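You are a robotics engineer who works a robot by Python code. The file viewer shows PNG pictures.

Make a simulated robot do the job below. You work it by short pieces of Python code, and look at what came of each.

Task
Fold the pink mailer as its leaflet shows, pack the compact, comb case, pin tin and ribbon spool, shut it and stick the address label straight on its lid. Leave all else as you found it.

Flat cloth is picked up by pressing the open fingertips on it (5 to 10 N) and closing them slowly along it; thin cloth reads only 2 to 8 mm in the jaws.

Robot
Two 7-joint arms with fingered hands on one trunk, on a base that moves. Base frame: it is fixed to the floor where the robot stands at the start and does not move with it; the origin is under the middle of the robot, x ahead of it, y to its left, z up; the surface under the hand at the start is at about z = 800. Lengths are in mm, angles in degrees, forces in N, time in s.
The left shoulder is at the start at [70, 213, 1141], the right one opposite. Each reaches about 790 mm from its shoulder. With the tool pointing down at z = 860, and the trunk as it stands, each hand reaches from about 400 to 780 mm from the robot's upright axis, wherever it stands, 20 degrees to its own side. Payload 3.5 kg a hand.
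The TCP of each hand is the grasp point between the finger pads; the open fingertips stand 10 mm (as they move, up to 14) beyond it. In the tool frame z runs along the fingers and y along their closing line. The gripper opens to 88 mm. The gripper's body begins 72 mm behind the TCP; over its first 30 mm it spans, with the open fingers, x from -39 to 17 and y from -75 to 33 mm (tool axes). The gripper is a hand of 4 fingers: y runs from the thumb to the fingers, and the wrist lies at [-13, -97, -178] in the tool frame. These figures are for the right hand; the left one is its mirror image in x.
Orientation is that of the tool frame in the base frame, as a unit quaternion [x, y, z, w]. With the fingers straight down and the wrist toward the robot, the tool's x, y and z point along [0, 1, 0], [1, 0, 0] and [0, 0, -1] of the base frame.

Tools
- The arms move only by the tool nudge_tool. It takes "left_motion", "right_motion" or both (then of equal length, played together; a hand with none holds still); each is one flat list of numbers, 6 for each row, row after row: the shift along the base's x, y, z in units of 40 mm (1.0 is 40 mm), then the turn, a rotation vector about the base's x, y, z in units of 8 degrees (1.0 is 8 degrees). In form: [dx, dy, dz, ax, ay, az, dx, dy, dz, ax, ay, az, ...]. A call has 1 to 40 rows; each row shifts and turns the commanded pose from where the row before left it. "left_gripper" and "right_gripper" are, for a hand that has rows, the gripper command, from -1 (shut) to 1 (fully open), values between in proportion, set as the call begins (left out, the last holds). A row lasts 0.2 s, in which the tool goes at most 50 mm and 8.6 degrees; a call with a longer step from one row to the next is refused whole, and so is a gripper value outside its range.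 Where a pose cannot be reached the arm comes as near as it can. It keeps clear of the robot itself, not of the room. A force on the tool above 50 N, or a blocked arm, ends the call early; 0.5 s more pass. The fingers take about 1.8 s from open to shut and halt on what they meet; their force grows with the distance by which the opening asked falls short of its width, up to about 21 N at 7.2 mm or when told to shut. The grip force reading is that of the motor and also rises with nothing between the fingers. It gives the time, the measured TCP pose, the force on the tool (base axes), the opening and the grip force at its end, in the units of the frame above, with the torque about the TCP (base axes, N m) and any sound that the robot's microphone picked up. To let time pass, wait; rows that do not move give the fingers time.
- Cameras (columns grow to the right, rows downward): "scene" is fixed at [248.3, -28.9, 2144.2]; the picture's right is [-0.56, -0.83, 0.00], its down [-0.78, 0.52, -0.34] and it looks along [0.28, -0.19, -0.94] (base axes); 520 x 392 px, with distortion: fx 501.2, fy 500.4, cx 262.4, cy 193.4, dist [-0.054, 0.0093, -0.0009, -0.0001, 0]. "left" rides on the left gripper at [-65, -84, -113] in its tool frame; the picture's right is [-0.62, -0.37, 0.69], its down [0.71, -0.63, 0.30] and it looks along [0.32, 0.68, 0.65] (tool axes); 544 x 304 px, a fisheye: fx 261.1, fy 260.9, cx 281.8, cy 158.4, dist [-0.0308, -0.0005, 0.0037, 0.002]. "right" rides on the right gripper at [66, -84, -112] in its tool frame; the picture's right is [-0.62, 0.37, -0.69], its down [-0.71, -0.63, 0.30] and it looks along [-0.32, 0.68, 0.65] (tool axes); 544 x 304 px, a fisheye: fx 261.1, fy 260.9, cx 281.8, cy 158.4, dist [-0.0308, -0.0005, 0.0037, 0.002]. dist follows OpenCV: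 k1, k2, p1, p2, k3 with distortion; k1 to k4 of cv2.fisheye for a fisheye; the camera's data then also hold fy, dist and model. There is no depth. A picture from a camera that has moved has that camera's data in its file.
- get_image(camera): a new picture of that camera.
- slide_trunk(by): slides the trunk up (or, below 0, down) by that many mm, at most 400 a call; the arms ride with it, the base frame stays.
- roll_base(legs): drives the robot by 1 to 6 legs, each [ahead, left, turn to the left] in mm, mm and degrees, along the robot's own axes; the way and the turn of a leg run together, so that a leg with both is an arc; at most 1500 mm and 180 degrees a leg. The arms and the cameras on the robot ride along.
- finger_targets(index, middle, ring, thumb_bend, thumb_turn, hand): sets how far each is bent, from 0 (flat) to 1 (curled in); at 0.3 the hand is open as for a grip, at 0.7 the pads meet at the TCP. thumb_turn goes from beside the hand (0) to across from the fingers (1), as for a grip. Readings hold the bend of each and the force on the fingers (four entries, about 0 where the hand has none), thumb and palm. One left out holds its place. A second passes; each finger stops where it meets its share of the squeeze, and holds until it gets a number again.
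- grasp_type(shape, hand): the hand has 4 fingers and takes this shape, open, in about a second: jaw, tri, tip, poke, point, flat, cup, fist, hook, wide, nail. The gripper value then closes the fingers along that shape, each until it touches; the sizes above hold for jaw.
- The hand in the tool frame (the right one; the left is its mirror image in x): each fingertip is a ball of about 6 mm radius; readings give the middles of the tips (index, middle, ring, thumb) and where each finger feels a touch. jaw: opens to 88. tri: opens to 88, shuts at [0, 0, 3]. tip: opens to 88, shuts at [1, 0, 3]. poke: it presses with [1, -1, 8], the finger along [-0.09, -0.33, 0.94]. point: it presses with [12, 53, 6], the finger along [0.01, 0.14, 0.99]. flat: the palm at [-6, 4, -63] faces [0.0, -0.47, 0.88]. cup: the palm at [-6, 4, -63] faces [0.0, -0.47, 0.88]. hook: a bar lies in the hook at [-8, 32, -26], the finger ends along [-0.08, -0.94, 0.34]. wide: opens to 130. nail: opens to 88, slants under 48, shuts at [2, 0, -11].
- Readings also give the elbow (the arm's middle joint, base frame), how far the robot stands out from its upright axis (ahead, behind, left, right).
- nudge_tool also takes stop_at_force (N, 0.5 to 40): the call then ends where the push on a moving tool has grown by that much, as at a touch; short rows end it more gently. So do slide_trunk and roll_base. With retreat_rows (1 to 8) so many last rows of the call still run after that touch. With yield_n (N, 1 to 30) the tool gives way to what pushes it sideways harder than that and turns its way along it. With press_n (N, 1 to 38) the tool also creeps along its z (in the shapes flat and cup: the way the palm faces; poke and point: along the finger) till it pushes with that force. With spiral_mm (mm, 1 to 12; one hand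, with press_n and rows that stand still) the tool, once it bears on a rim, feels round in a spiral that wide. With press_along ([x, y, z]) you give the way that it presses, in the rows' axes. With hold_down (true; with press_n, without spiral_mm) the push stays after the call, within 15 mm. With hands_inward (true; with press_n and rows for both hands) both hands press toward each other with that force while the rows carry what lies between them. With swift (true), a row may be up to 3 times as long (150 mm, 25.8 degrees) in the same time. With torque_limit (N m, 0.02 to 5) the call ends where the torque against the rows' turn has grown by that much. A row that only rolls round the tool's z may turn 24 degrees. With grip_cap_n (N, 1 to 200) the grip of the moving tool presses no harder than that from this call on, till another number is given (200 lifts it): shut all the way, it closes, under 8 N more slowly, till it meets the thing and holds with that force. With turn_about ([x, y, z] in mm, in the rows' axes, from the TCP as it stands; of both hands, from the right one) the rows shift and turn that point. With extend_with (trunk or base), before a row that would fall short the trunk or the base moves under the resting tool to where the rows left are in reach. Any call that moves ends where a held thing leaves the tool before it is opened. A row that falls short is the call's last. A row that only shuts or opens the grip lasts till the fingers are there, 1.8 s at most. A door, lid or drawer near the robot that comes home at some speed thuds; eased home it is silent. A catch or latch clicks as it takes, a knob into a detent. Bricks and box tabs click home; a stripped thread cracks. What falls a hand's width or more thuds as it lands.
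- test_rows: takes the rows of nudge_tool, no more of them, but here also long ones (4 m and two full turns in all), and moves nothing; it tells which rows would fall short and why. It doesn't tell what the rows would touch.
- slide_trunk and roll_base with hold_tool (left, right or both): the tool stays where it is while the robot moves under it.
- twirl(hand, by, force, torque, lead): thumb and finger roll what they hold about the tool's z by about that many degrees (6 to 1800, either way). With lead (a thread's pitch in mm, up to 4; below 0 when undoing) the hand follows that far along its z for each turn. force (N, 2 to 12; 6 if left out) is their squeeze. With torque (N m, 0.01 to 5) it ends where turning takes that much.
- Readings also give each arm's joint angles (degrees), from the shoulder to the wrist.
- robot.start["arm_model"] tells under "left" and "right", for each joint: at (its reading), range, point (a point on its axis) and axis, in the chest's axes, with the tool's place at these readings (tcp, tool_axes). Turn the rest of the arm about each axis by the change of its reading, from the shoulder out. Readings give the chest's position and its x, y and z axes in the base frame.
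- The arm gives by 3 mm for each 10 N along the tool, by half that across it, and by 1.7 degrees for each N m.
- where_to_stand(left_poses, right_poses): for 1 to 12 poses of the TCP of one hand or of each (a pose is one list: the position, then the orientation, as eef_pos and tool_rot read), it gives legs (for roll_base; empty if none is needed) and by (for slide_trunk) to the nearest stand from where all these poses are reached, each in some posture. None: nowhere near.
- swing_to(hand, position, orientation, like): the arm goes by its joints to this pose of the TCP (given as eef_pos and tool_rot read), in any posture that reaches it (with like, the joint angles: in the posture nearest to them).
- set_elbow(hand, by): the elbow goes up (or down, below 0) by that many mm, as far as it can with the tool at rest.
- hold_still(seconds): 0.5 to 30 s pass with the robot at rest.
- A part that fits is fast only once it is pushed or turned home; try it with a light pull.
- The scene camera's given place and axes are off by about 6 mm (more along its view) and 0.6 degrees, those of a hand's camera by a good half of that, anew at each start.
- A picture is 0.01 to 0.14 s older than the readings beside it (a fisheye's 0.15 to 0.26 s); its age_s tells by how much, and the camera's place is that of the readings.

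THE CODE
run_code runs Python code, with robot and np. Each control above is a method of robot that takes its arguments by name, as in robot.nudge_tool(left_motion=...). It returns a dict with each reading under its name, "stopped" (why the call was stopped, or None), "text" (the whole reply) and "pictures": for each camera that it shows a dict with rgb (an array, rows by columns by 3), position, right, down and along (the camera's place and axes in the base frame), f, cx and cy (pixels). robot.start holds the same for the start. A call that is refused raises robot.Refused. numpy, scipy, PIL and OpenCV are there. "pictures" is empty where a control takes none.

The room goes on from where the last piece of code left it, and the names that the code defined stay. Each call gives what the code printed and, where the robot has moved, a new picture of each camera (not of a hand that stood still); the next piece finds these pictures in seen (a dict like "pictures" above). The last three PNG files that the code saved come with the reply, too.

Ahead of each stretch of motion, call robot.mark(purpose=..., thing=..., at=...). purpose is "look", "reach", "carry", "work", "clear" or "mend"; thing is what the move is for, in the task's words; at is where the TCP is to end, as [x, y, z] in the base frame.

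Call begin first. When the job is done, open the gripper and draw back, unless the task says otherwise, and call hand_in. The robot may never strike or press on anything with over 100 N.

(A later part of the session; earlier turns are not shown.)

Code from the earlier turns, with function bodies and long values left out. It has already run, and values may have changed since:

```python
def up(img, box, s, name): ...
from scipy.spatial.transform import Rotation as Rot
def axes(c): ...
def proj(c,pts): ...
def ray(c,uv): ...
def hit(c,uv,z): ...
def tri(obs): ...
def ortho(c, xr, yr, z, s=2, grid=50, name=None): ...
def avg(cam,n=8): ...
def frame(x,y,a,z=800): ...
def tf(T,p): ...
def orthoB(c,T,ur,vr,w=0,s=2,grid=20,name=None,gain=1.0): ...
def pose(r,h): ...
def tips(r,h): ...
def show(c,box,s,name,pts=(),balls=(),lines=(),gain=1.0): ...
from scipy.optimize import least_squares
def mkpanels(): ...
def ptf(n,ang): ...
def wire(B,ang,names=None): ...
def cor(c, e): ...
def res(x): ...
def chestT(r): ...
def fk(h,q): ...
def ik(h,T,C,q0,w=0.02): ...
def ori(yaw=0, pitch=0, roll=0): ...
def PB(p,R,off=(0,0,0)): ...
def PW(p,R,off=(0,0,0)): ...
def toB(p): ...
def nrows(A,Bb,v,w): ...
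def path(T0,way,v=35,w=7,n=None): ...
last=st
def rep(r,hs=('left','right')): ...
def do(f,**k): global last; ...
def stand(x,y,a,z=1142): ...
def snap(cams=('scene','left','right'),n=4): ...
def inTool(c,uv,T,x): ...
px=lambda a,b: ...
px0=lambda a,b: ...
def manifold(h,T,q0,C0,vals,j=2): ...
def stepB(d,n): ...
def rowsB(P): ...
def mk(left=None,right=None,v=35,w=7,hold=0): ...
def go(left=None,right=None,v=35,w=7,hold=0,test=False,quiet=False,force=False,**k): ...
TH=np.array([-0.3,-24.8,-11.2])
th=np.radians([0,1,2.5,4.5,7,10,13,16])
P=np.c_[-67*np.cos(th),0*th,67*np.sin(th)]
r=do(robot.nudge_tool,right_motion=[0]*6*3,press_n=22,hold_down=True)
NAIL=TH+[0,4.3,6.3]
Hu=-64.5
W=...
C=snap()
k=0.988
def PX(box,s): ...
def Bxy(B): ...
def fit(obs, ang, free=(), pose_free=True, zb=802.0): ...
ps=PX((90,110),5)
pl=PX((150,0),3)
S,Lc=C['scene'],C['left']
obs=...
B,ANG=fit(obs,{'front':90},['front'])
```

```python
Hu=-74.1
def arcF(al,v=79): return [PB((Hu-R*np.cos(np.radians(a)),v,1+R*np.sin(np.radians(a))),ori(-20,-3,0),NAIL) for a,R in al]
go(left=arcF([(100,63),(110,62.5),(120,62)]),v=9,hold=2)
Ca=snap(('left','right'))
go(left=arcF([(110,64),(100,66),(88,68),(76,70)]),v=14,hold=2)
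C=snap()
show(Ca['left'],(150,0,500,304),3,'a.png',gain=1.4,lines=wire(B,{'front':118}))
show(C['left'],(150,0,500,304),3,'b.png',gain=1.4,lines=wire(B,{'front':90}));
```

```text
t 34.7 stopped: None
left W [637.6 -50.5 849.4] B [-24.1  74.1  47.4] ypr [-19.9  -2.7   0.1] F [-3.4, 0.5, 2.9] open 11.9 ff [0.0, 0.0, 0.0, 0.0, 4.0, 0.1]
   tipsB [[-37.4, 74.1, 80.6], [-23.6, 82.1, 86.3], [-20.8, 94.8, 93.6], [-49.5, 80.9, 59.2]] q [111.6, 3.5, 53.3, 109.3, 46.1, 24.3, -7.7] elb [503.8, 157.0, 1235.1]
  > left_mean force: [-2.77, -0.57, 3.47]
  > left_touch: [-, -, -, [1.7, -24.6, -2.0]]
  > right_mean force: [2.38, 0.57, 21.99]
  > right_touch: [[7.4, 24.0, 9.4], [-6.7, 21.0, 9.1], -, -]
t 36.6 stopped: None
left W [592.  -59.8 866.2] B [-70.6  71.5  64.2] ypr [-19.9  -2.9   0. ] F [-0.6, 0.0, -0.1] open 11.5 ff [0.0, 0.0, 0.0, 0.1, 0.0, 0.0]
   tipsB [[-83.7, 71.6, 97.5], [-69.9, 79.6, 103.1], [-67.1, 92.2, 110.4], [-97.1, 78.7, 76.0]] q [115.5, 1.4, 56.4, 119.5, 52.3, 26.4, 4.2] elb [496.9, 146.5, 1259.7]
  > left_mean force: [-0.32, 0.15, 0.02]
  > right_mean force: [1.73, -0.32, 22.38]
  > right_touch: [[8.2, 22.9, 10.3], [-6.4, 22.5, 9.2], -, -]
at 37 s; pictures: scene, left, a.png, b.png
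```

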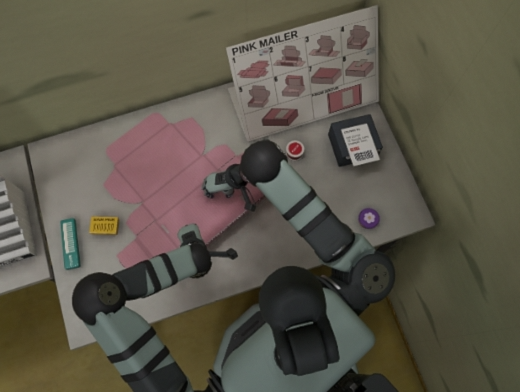

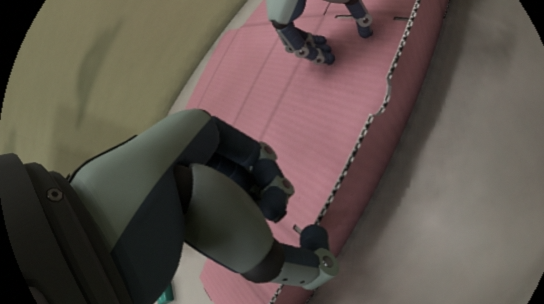

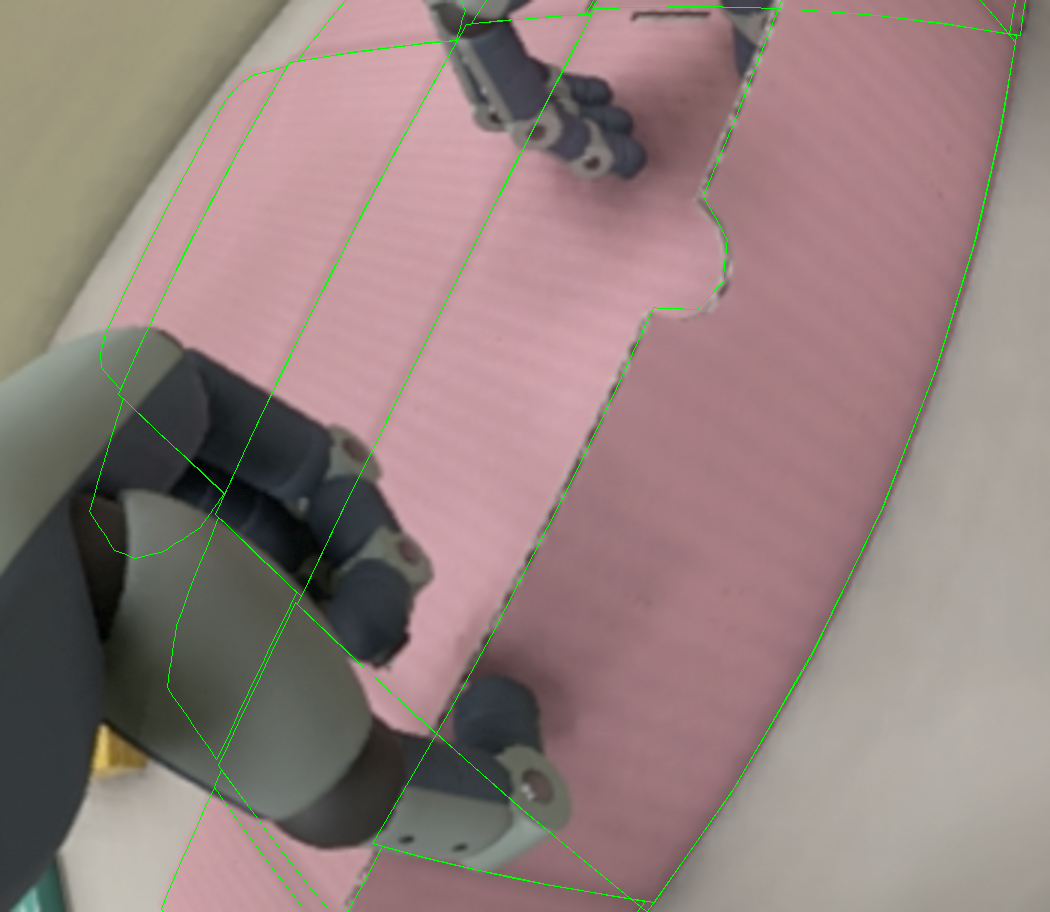

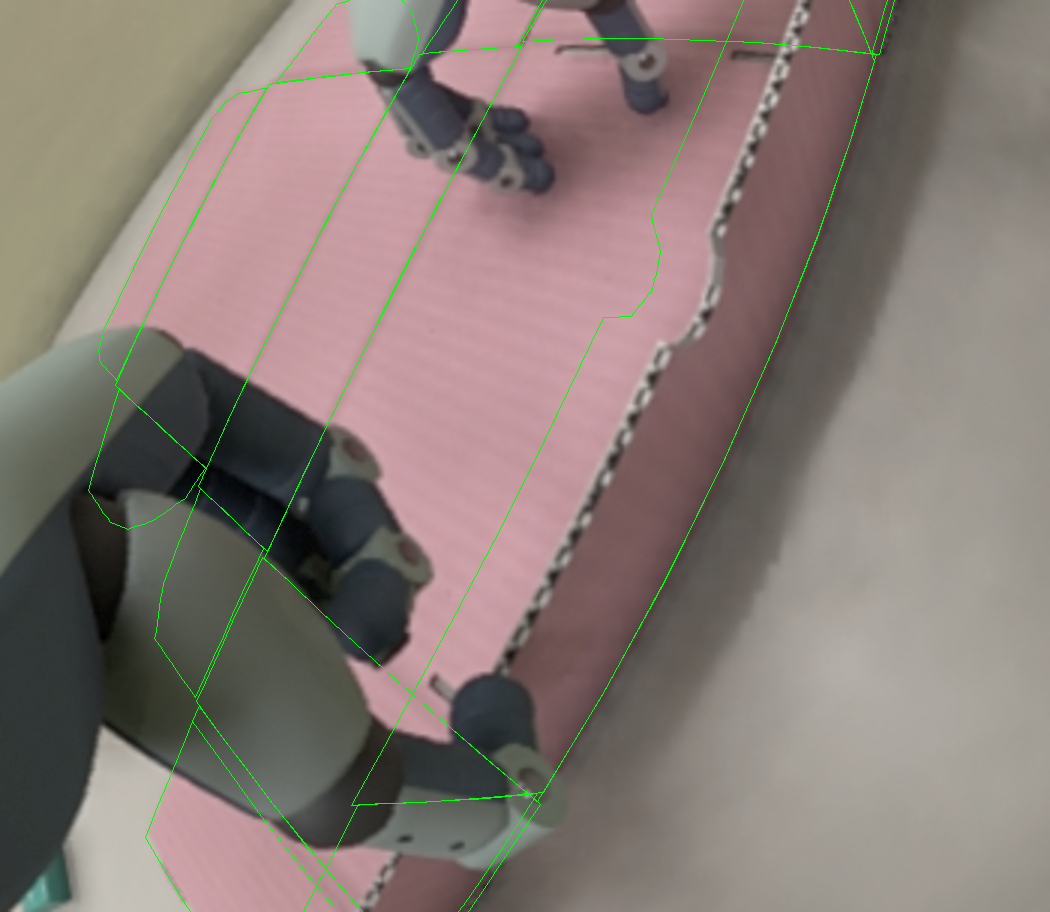

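```python
pl=PX((150,0),3);Lc=C['left']
_,a=fit([(Lc,pl(660,342),'front',(-144.5,11)),(Lc,pl(712,232),'front',(-144.5,-11)),(Lc,pl(505,650),'front',[(-144.5,0),(-144.5,100)])],ANG,['front'],False)
def ballF(phi,r,v=79,off=6.5):
    a=np.radians(phi);return PB((Hu-r*np.cos(a)-off*np.sin(a),v,1+r*np.sin(a)-off*np.cos(a)),ori(-20,-3,0),TH)
go(left=[ballF(74,64,off=11),ballF(85,61,off=8)]+[ballF(p,61) for p in(100,112,124,134)],v=14,hold=4)
Ca=snap(('left',))
go(left=[ballF(p,61,off=9) for p in(120,105,90)]+[ballF(78,64,off=10)],v=18)
C=snap()
show(Ca['left'],(150,0,500,304),3,'a.png',gain=1.4,lines=wire(B,{'front':134}))
show(C['left'],(150,0,500,304),3,'b.png',gain=1.4,lines=wire(B,{'front':90}));
```

```text
pose [ 672.2 -120.3    8.3] {'front': 79.5} res [ 0.9 -1.4 -0.6 -0.9  0.4]
t 38.9 stopped: None
left W [647.3 -52.1 838.6] B [-14.8  71.1  36.6] ypr [-19.9  -3.   -0.1] F [-5.5, -1.0, 2.2] open 12.8 ff [0.0, 0.0, 0.1, 0.0, 4.8, 0.0]
   tipsB [[-27.8, 71.2, 69.9], [-14.0, 79.2, 75.5], [-11.2, 91.9, 82.7], [-42.3, 77.0, 47.1]] q [109.7, 3.0, 52.1, 106.1, 44.1, 23.9, -10.2] elb [503.4, 156.6, 1227.8]
  > left_mean force: [-5.09, -1.29, 1.85]
  > left_touch: [-, -, -, [-0.6, -25.9, -1.4]]
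  > right_mean force: [2.25, -0.63, 21.2]
  > right_touch: [[8.3, 24.1, 9.6], [-6.9, 22.1, 10.1], -, -]
t 40.1 stopped: None
left W [587.5 -60.3 850.3] B [-75.1  71.7  48.3] ypr [-20.3  -2.8  -0.1] F [-0.6, 0.9, -0.1] open 11.5 ff [0.0, 0.1, 0.1, 0.0, 0.0, 0.0]
   tipsB [[-88.2, 71.9, 81.6], [-74.4, 79.8, 87.1], [-71.5, 92.5, 94.4], [-100.9, 79.0, 59.3]] q [113.5, 0.3, 54.9, 119.3, 51.4, 28.9, 4.2] elb [501.2, 143.0, 1249.6]
  > right_touch: [[8.4, 23.1, 9.9], [-7.1, 22.4, 10.6], -, -]
at 40 s; pictures: scene, left, a.png, b.png
```

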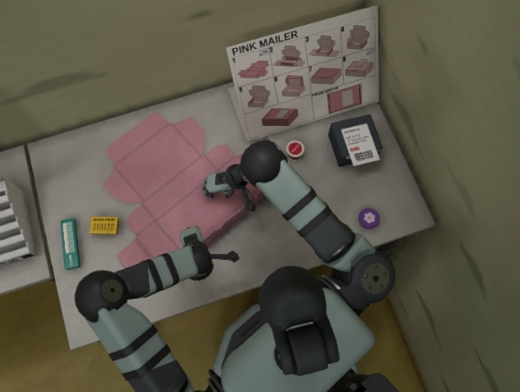

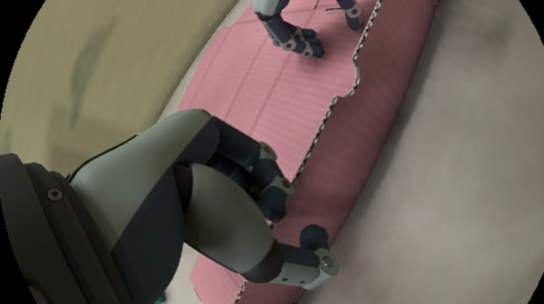

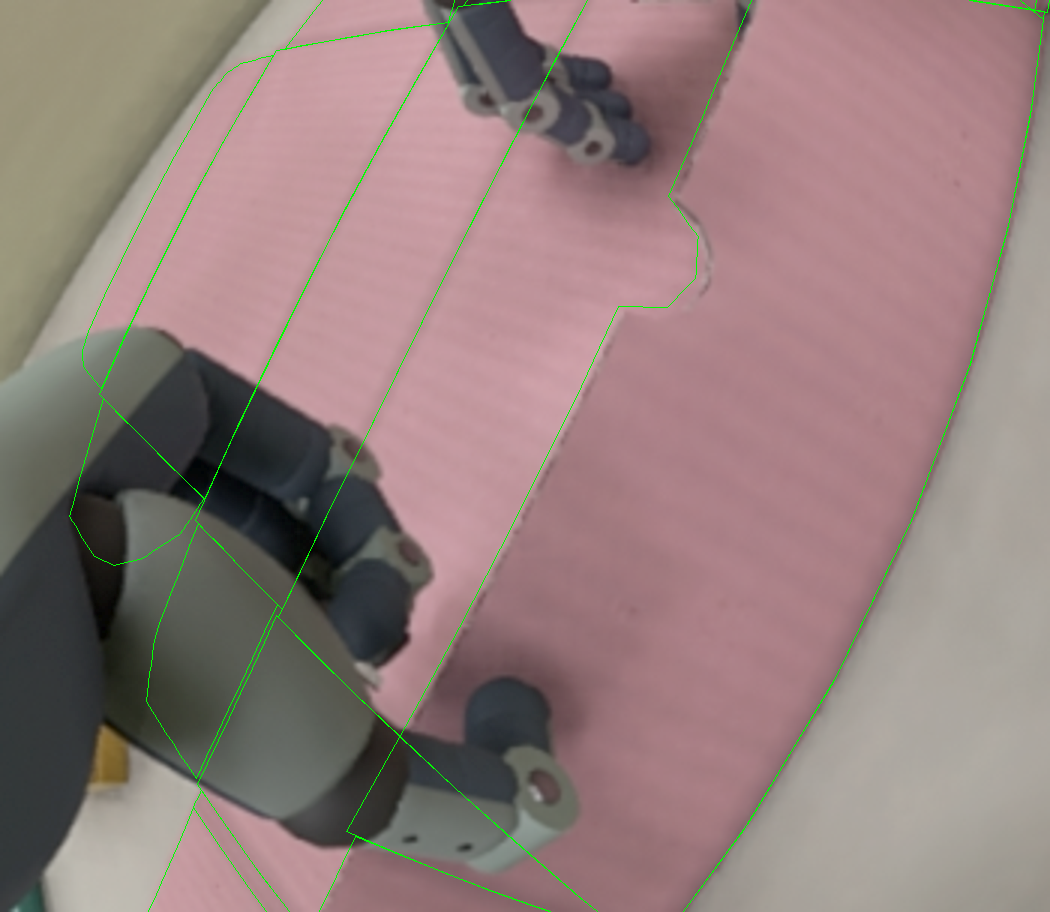

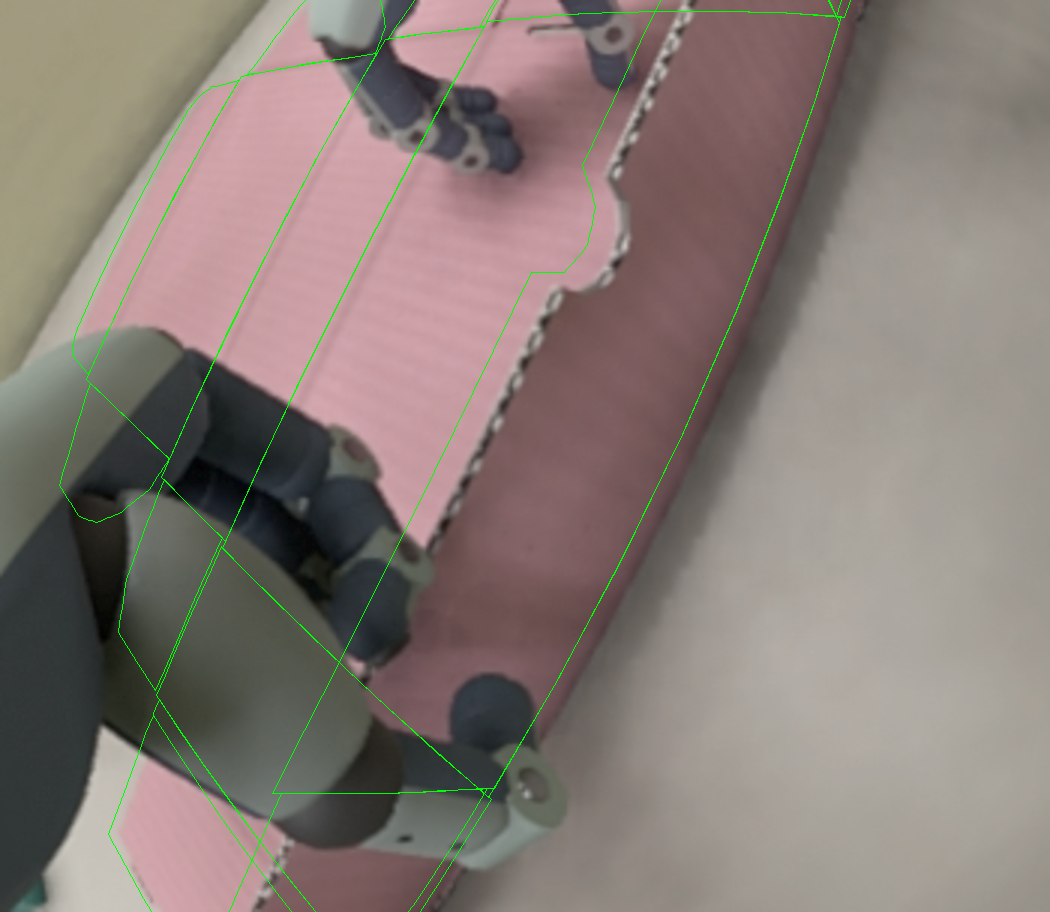

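```python
Lc=C['left']
show(C['scene'],(90,110,300,310),5,'b.png',lines=wire(B,{'front':88}),gain=1.3)
show(C['right'],(0,0,420,304),3,'a.png',lines=wire(B,{'front':88}),gain=1.3)
_,a=fit([(Lc,pl(556,290),'front',(-144.5,11)),(Lc,pl(610,177),'front',(-144.5,-11)),(Lc,pl(428,545),'front',[(-144.5,0),(-144.5,100)])],ANG,['front'],False)
Lc=Ca['left']
_,a=fit([(Lc,pl(620,308),'front',(-144.5,11)),(Lc,pl(672,196),'front',(-144.5,-11))],ANG,['front'],False)
```

```text
pose [ 672.2 -120.3    8.3] {'front': 84.9} res [ 0.9 -3.4  0.2 -2.7  0.4]
pose [ 672.2 -120.3    8.3] {'front': 133.2} res [-0.2 -0.8 -0.7 -0.6]
at 40 s; pictures: b.png, a.png
```

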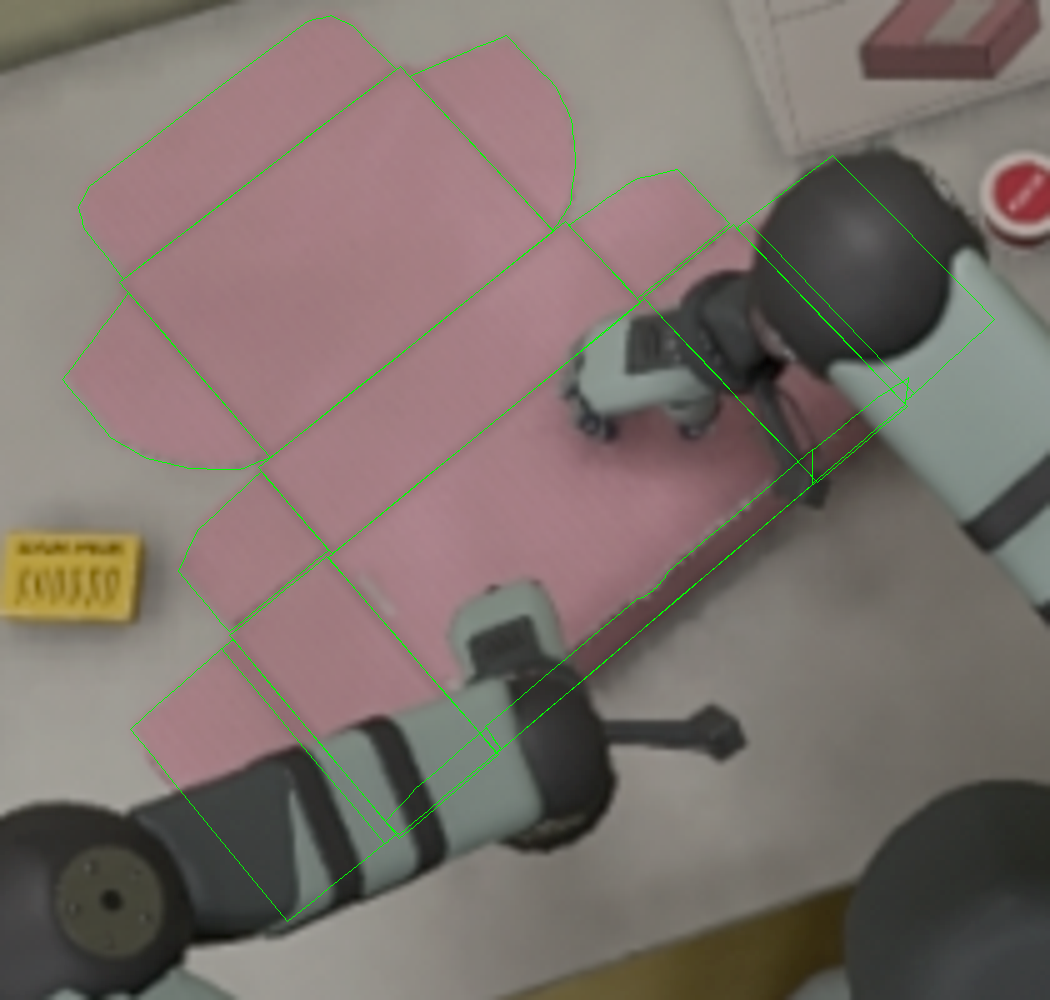

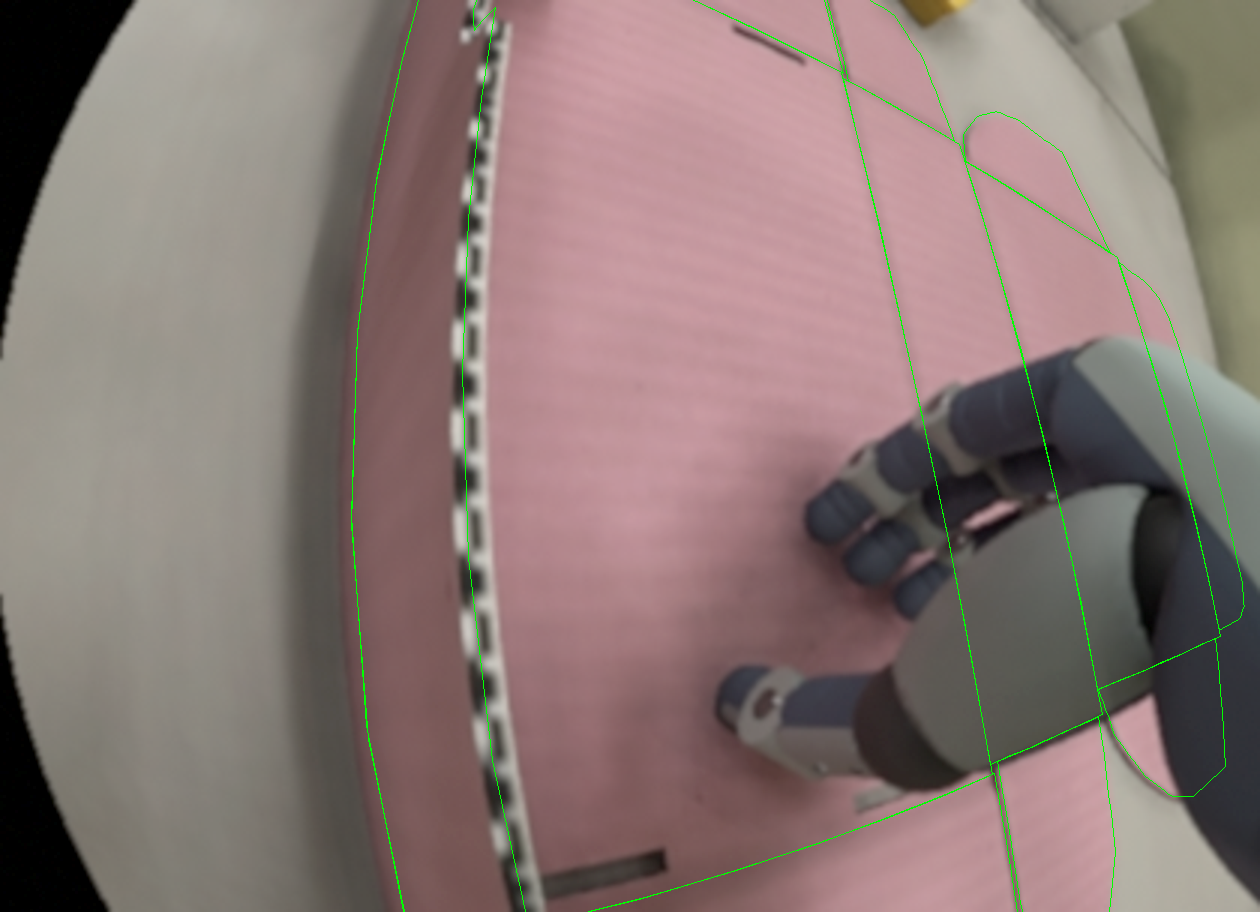

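```python
ANG={'front':88}
def about(T,p,axis,deg):
    R=Rot.from_rotvec(np.radians(deg)*np.array(axis,float)).as_matrix();J=np.eye(4);J[:3,:3]=R;J[:3,3]=p-R@p;return J@T
def backrot(T,deg): return about(T,tf(B,[74.1,0,1]),-B[:3,1],deg)
for yaw in(-44,-34):
    T0=PB((158,133,-1.5),ori(yaw,-3,0),NAIL)
    W=[PB((-100,90,88),ori(-22,-3,0),TH),PB((-30,110,88),ori(-28,-3,0),TH),PB((149,141,22),ori(yaw,-3,0),TH),T0]+[backrot(T0,a) for a in(15,30,45,55)]
    go(left=W,test=True,v=30)
    q=np.array(last['left_joint angles'])
    for T in W:
        q,e,p=ik('left',T,chestT(last),q);print(q.round(),round(e,1),'elb',p[3].round(),'wr',toB(p[5]).round(),'cam',toB(tf(T,[-65,-84,-113])).round())
```

```text
19 every row is in reach
[117.   4.  57. 122.  51.  26.   2.] 0.0 elb [ 489.  160. 1268.] wr [-154.  126.  258.] cam [-174.   50.  193.]
[116.  12.  52. 111.  38.  18. -24.] 0.0 elb [ 485.  203. 1256.] wr [-80. 151. 258.] cam [-108.   78.  193.]
[ 95.   2.  37.  50.  13. -20. -57.] 0.0 elb [ 515.  161. 1148.] wr [112. 194. 192.] cam [ 65. 132. 127.]
[ 91.  -1.  37.  43.  12. -23. -58.] 0.0 elb [ 516.  147. 1125.] wr [119. 189. 175.] cam [ 72. 127. 110.]
[ 99.   6.  36.  67.   7.   3. -61.] 0.0 elb [ 512.  181. 1168.] wr [ 72. 189. 181.] cam [ 43. 127. 105.]
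[103.   9.  33.  82.  -2.  26. -67.] 0.0 elb [ 506.  196. 1187.] wr [ 26. 189. 174.] cam [ 17. 127.  94.]
[104.   7.  26.  91. -18.  47. -77.] 0.0 elb [ 506.  191. 1192.] wr [-18. 189. 156.] cam [ -5. 127.  76.]
[104.   0.  15.  94. -35.  61. -84.] 0.0 elb [ 512.  161. 1191.] wr [-43. 189. 137.] cam [-16. 127.  61.]
19 every row is in reach
[117.   4.  57. 122.  51.  26.   2.] 0.0 elb [ 489.  160. 1268.] wr [-154.  126.  258.] cam [-174.   50.  193.]
[116.  12.  52. 111.  38.  18. -24.] 0.0 elb [ 485.  203. 1256.] wr [-80. 151. 258.] cam [-108.   78.  193.]
[ 96.   2.  39.  53.  18. -14. -50.] 0.0 elb [ 515.  160. 1153.] wr [104. 187. 192.] cam [ 68. 117. 127.]
[ 92.  -0.  38.  46.  17. -16. -51.] 0.0 elb [ 516.  147. 1132.] wr [110. 181. 175.] cam [ 74. 112. 110.]
[ 99.   6.  38.  69.  11.  10. -52.] 0.0 elb [ 512.  178. 1170.] wr [ 63. 181. 178.] cam [ 46. 112. 106.]
[103.   8.  34.  83.   3.  33. -57.] 0.0 elb [ 507.  191. 1186.] wr [ 18. 181. 170.] cam [ 20. 112.  95.]
[105.   4.  24.  92. -13.  54. -63.] 0.0 elb [ 509.  176. 1194.] wr [-24. 181. 149.] cam [ -3. 112.  78.]
[105.  -5.  13.  94. -24.  69. -63.] 0.0 elb [ 513.  136. 1197.] wr [-48. 181. 130.] cam [-15. 112.  63.]
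at 40 s; pictures: scene
```

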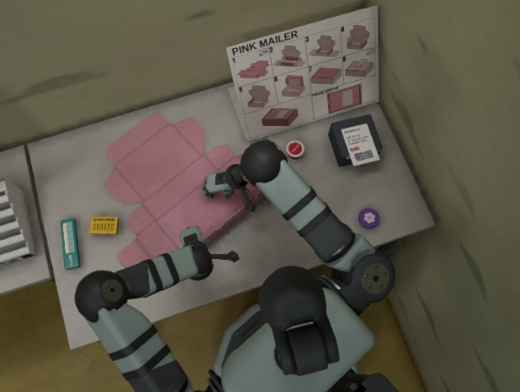

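```python
robot.mark(purpose='reach',thing='pink mailer back wall',at=PB((148,142,14),ori(-44,-3,0),TH)[:3,3].round().tolist())
go(left=[PB((-101,86,86),ori(-22,-3,0),TH),PB((-50,104,88),ori(-27,-3,0),TH),PB((120,138,36),ori(-42,-3,0),TH),PB((148,142,16),ori(-44,-3,0),TH)],v=34)
C=snap(('left','scene'),6)
show(C['left'],(200,100,440,304),4,'a.png',gain=1.4,lines=wire(B,ANG))
orthoB(C['left'],B,(60,240),(20,220),1,5,grid=10,name='b.png',gain=1.2);
```

```text
t 42.4 stopped: None
left W [818.9  28.6 805.1] B [166.7 126.1   3.1] ypr [-44.   -3.1   0.2] F [-0.1, -0.7, 0.2] open 11.5 ff [0.0, 0.0, 0.1, 0.0, 0.1, 0.0]
   tipsB [[155.2, 131.6, 36.2], [170.6, 133.0, 42.0], [178.4, 143.4, 49.3], [146.1, 143.1, 14.3]] q [93.5, 4.1, 42.3, 51.0, 16.8, -18.3, -62.3] elb [518.5, 169.4, 1140.3]
  > right_touch: [[7.6, 22.7, 10.8], [-6.1, 21.4, 9.7], -, -]
at 42 s; pictures: scene, left, a.png, b.png
```

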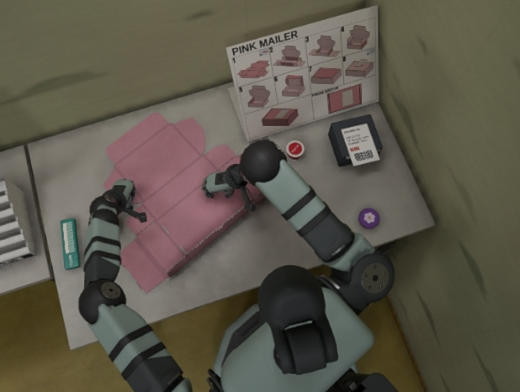

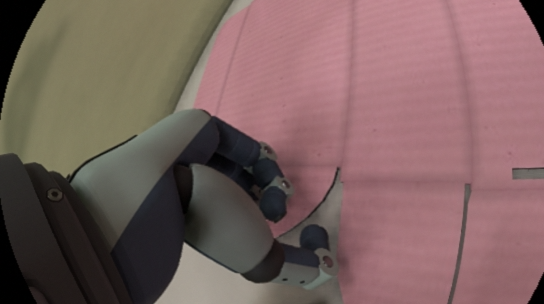

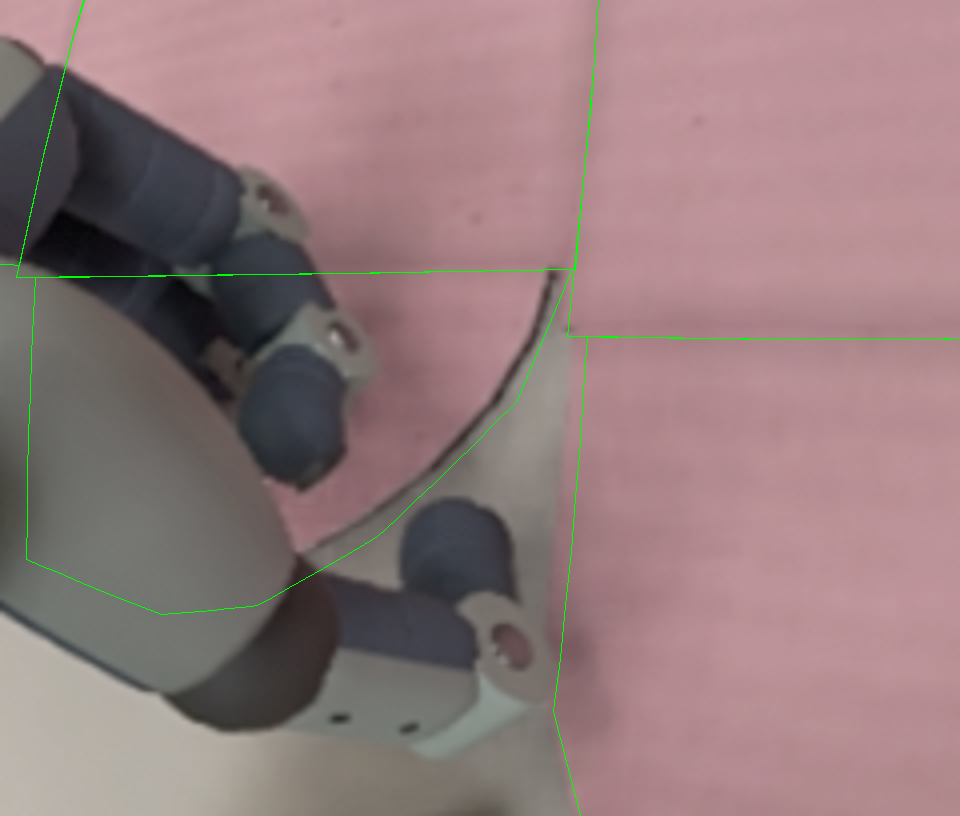

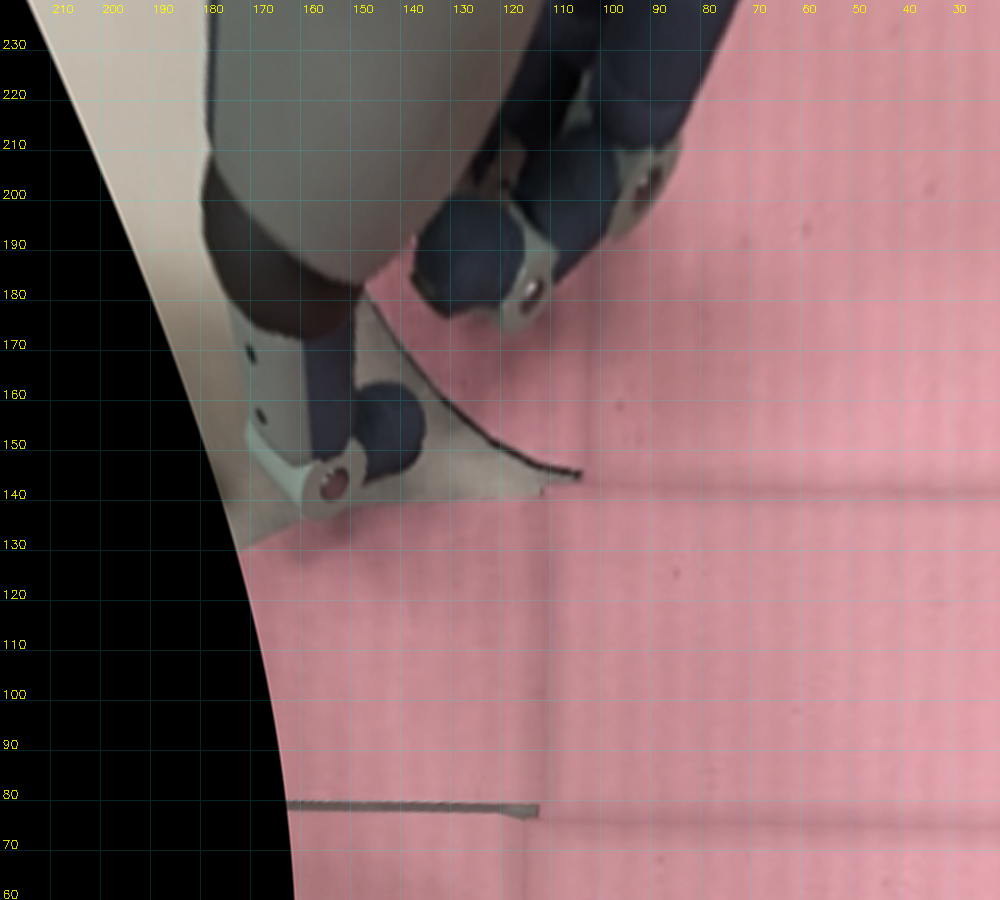

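```python
robot.mark(purpose='work',thing='pink mailer back wall',at=PB((160,128,-1.5),ori(-44,-3,0),NAIL)[:3,3].round().tolist())
r=do(robot.nudge_tool,right_motion=[0]*6*3,press_n=28,hold_down=True)
go(left=PB((149,139,5.5),ori(-44,-3,0),TH),v=5)
r=do(robot.nudge_tool,left_motion=[0]*6*3,press_n=3.5,press_along=[0,0,-1]);rep(r,['left'])
d=np.array([0.72,-0.69,0])
r=do(robot.nudge_tool,left_motion=stepB(d*17,8)+[0]*12,press_n=3,press_along=[0,0,-1]);rep(r);print(r['left_fingertips'][3])
C=snap(('left',),6)
orthoB(C['left'],B,(60,240),(20,220),1,5,grid=10,name='b.png',gain=1.2);
```

```text
t 44.3 stopped: None
left W [819.4  23.  795.2] B [166.4 120.5  -6.8] ypr [-43.9  -3.   -0.3] F [0.5, -0.2, 3.2] open 11.1 ff [0.0, 0.0, 0.0, 0.0, 2.6, 0.1]
   tipsB [[154.9, 126.2, 26.3], [170.4, 127.7, 32.0], [178.2, 138.2, 39.3], [146.6, 137.3, 4.7]] q [91.6, 2.7, 42.1, 48.1, 16.2, -19.1, -62.1] elb [518.7, 160.4, 1133.0]
  > left_touch: [-, -, -, [2.1, -21.6, -3.0]]
  > right_touch: [[8.1, 23.3, 9.6], [-7.3, 21.1, 9.7], -, -]
t 45.0 stopped: None
left W [819.4  23.1 795.1] B [166.4 120.6  -6.9] ypr [-43.9  -3.   -0.3] F [-0.5, 0.0, 2.9] open 11.1 ff [0.0, 0.0, 0.0, 0.0, 3.3, 0.1]
   tipsB [[155.0, 126.3, 26.2], [170.5, 127.8, 31.9], [178.3, 138.3, 39.2], [146.6, 137.4, 4.6]] q [91.5, 2.7, 42.1, 47.9, 16.2, -19.2, -62.1] elb [518.7, 160.4, 1133.0]
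  > left_mean force: [0.1, 0.04, 2.86]
  > left_touch: [-, -, -, [2.3, -22.4, -2.4]]
  > right_mean force: [-0.3, -1.72, 27.7]
  > right_touch: [[8.3, 24.0, 9.5], [-7.4, 20.3, 10.1], -, -]
t 47.5 stopped: None
left W [832.4  16.5 797. ] B [178.3 112.2  -5. ] ypr [-43.9  -3.1  -0.3] F [-5.2, 3.4, 3.1] open 12.3 ff [0.0, 0.0, 0.0, 0.1, 6.4, 0.0]
   tipsB [[167.0, 117.8, 28.1], [182.5, 119.3, 33.8], [190.3, 129.8, 41.0], [157.3, 129.9, 5.8]] q [88.8, -1.6, 41.0, 38.3, 16.5, -24.3, -61.7] elb [514.7, 138.0, 1115.0]
right W [ 693.6 -184.7  811.5] B [ 11.8 -66.8   9.5] ypr [44.3 -0.1 -0.4] F [0.8, -1.9, 26.6] open 34.7 ff [19.1, 7.6, 0.0, 0.1, 0.0, 0.0]
   tipsB [[24.6, -47.9, 6.4], [34.3, -58.0, 6.6], [44.2, -67.2, 9.7], [-4.7, -82.2, 7.6]] q [116.4, -5.8, -18.8, 104.9, -45.2, 14.8, -44.7] elb [551.3, -237.5, 1253.3]
  > left_mean force: [-4.07, 3.4, 3.41]
  > left_touch: [-, -, -, [-2.2, -24.8, -3.6]]
  > right_mean force: [1.13, -1.62, 27.03]
  > right_touch: [[8.4, 24.0, 10.2], [-7.1, 21.3, 10.3], -, -]
[-1.9, -28.0, -9.3]
at 48 s; pictures: scene, left, b.png
```

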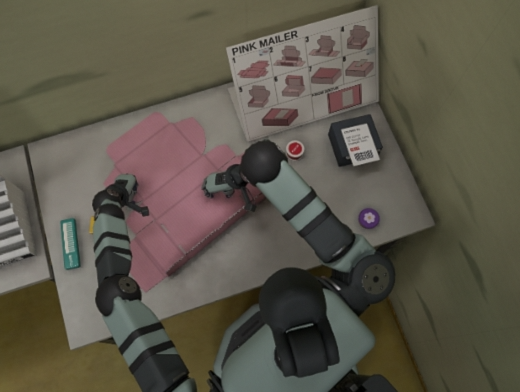

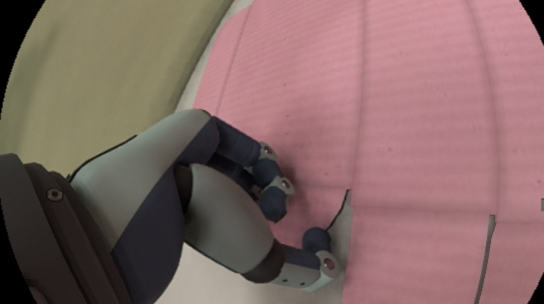

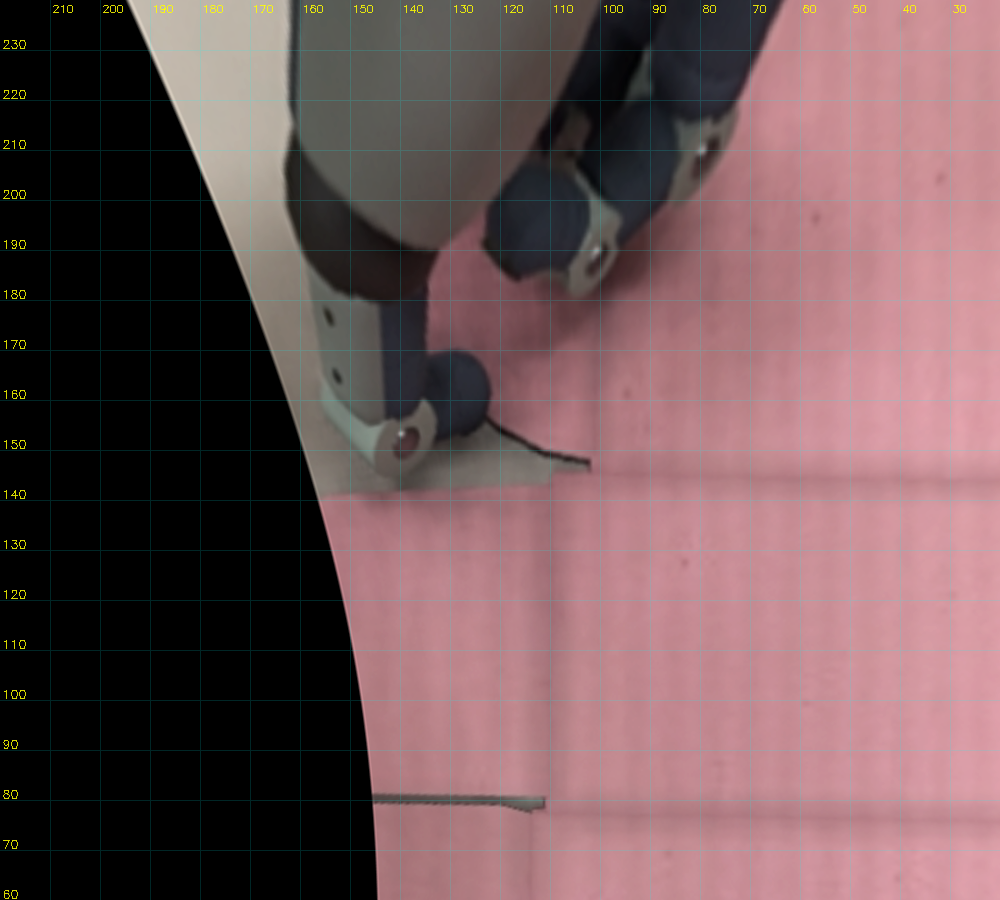

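```python
r=do(robot.nudge_tool,left_motion=stepB(d*4,3)+[0]*12,press_n=3.5,press_along=[0,0,-1]);rep(r);print(r['left_fingertips'][3])
C=snap(('left',),6)
orthoB(C['left'],B,(60,240),(20,220),1,5,grid=10,name='b.png',gain=1.2);
```

```text
t 48.9 stopped: None
left W [836.2  14.6 797. ] B [181.8 109.8  -5. ] ypr [-43.9  -3.2  -0.3] F [-4.1, 3.8, 4.5] open 12.9 ff [0.0, 0.1, 0.0, 0.0, 8.1, 0.0]
   tipsB [[170.5, 115.4, 28.2], [186.0, 116.8, 33.8], [193.8, 127.3, 41.1], [160.6, 129.1, 4.9]] q [88.1, -2.8, 40.6, 35.8, 16.5, -25.6, -61.6] elb [518.3, 129.9, 1114.6]
right W [ 693.6 -185.6  812.7] B [ 11.7 -67.7  10.7] ypr [44.  -0.1 -0.3] F [3.5, -2.6, 26.1] open 35.1 ff [20.6, 5.8, 0.0, 0.0, 0.1, 0.0]
   tipsB [[24.7, -48.3, 8.1], [34.2, -59.0, 7.8], [44.0, -68.3, 10.9], [-5.0, -82.9, 8.9]] q [116.4, -5.8, -18.8, 104.9, -45.1, 14.9, -44.6] elb [551.3, -237.5, 1253.3]
  > left_mean force: [-4.88, 4.28, 4.6]
  > left_touch: [-, -, -, [-0.6, -24.8, -3.8]]
  > right_mean force: [2.84, -1.78, 26.7]
  > right_touch: [[9.8, 23.8, 10.0], [-6.6, 21.4, 10.2], -, -]
[-0.8, -29.2, -8.3]
at 49 s; pictures: scene, b.png
```

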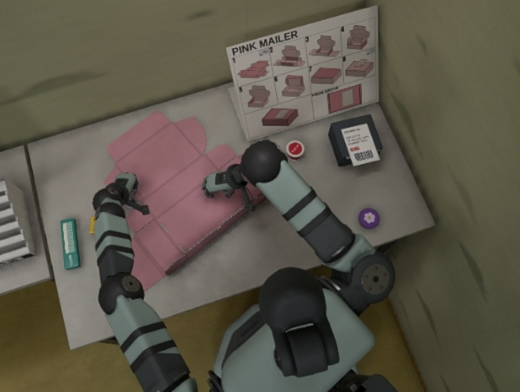

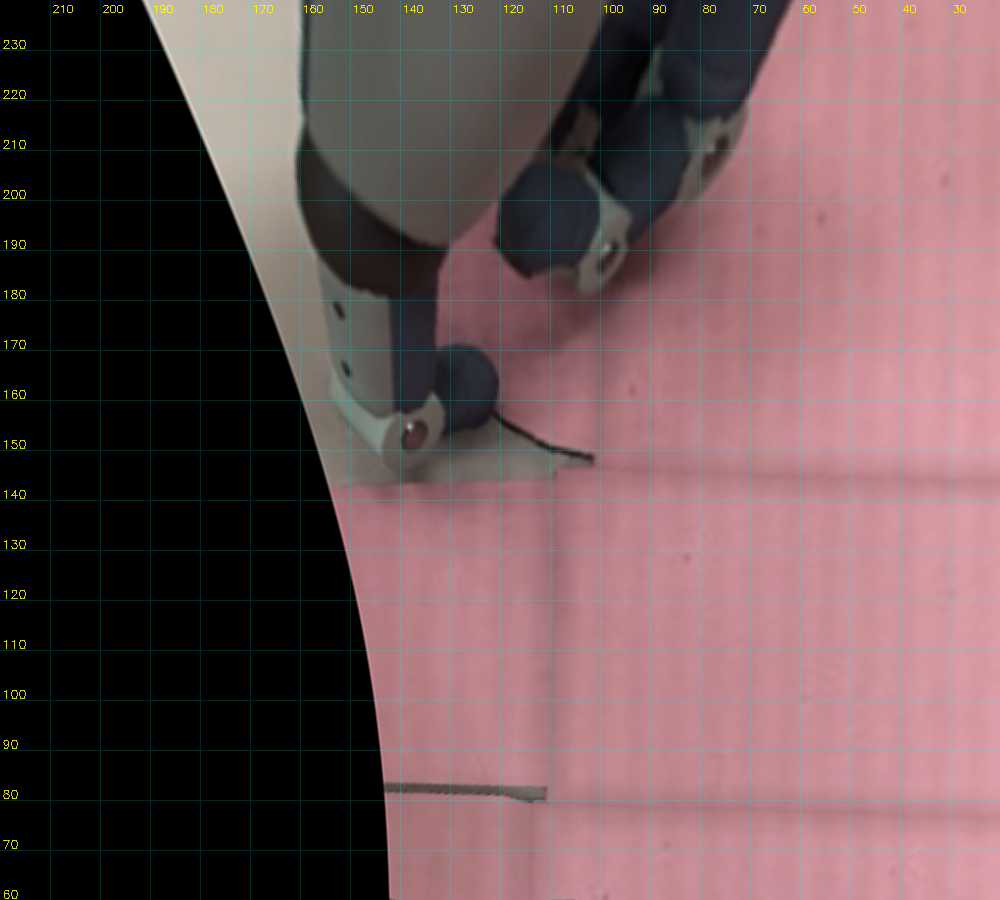

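```python
B0=B.copy()
B=frame(*(tf(B,[3.0,0,0])[:2]),Bxy(B)[2]-1.1,802.0)
Tst=pose(last,'left')
go(left=[backrot(Tst,a) for a in(1,2.5,5,8)],v=2.5,w=2,hold=2);print(last['left_fingertips'][3])
C=snap(('left',),6)
show(C['left'],(200,100,440,304),4,'a.png',gain=1.4);
```

```text
t 51.0 stopped: None
left W [835.8  10.8 809.9] B [175.8 109.5   7.9] ypr [-42.7   2.7   5.2] F [-0.7, -0.1, -0.5] open 11.3 ff [0.1, 0.0, 0.1, 0.0, 0.0, 0.1]
   tipsB [[159.8, 114.8, 39.1], [174.3, 116.6, 46.9], [180.8, 127.2, 55.2], [153.4, 125.4, 16.3]] q [93.7, 2.8, 42.0, 53.1, 13.5, -9.5, -62.3] elb [518.5, 159.9, 1144.4]
  > left_mean force: [-0.01, 0.28, 0.04]
  > right_mean force: [2.04, -0.92, 28.65]
  > right_touch: [[7.6, 24.1, 11.0], [-6.2, 21.0, 11.0], -, -]
[-2.6, -26.8, -9.9]
at 51 s; pictures: scene, right, left, a.png
```

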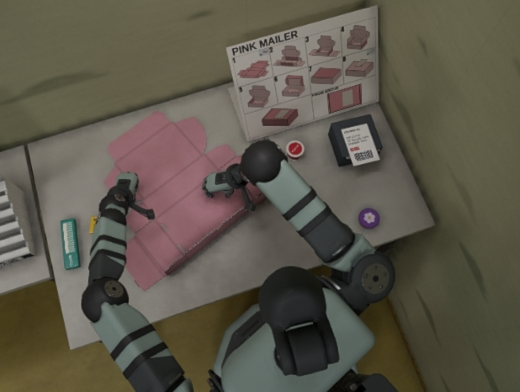

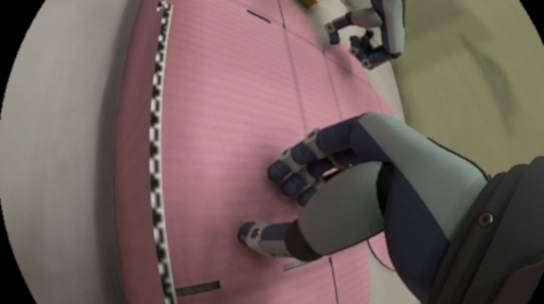

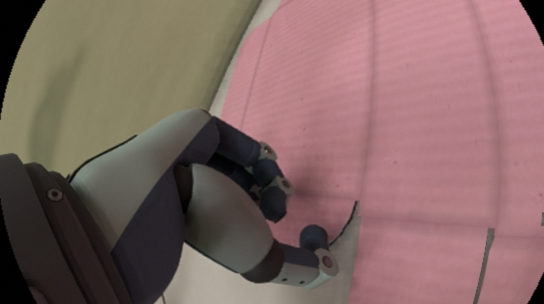

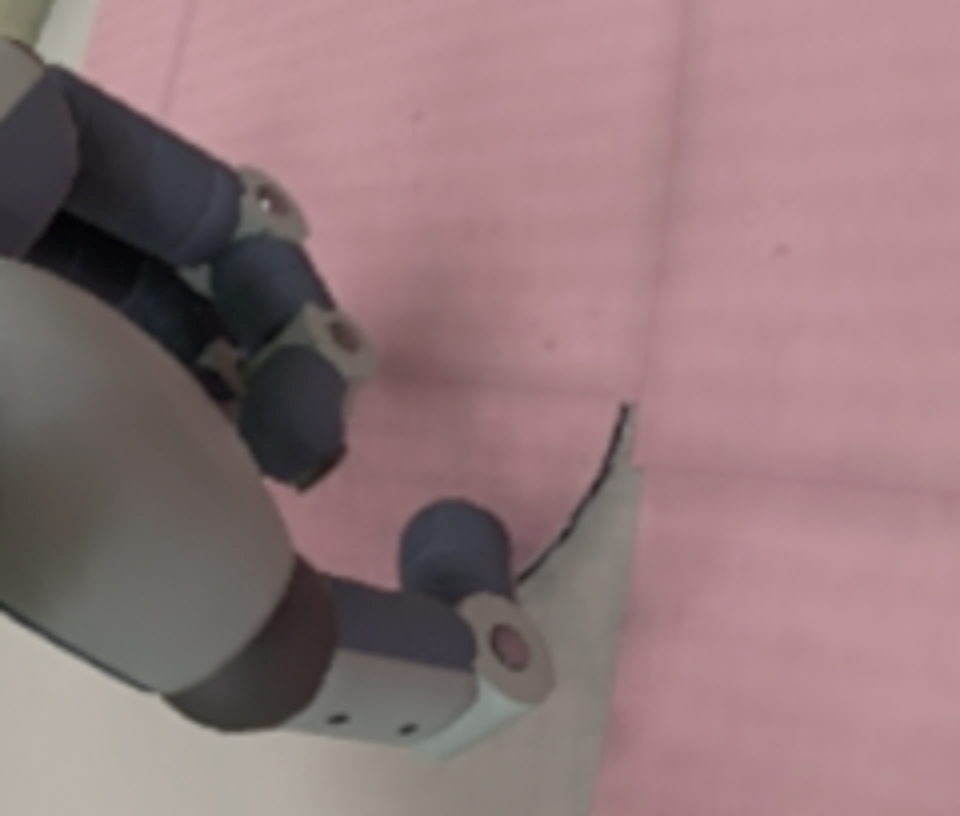

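```python
robot.mark(purpose='mend',thing='pink mailer back wall',at=PB((149,139,5),ori(-10,-1,6),TH)[:3,3].round().tolist())
go(left=PB((149,138,12),ori(-10,-1,6),TH),v=10,w=8)
C=snap(('left',),6)
orthoB(C['left'],B,(60,240),(20,220),1,5,grid=10,name='b.png',gain=1.2);
```

```text
t 52.4 stopped: None
left W [830.4  35.4 803.5] B [173.5 134.5   1.5] ypr [-10.   -1.1   6. ] F [-0.7, 0.8, 0.8] open 11.3 ff [0.0, 0.1, 0.1, 0.0, 0.0, 0.0]
   tipsB [[159.2, 129.6, 33.6], [170.9, 138.8, 40.9], [171.2, 151.0, 49.4], [146.7, 135.6, 11.6]] q [93.5, -2.8, 46.3, 51.6, 37.6, 3.7, -36.5] elb [518.7, 129.9, 1144.0]
  > right_touch: [[7.8, 23.9, 10.2], [-6.6, 20.8, 9.7], -, -]
at 52 s; pictures: scene, right, left, b.png
```

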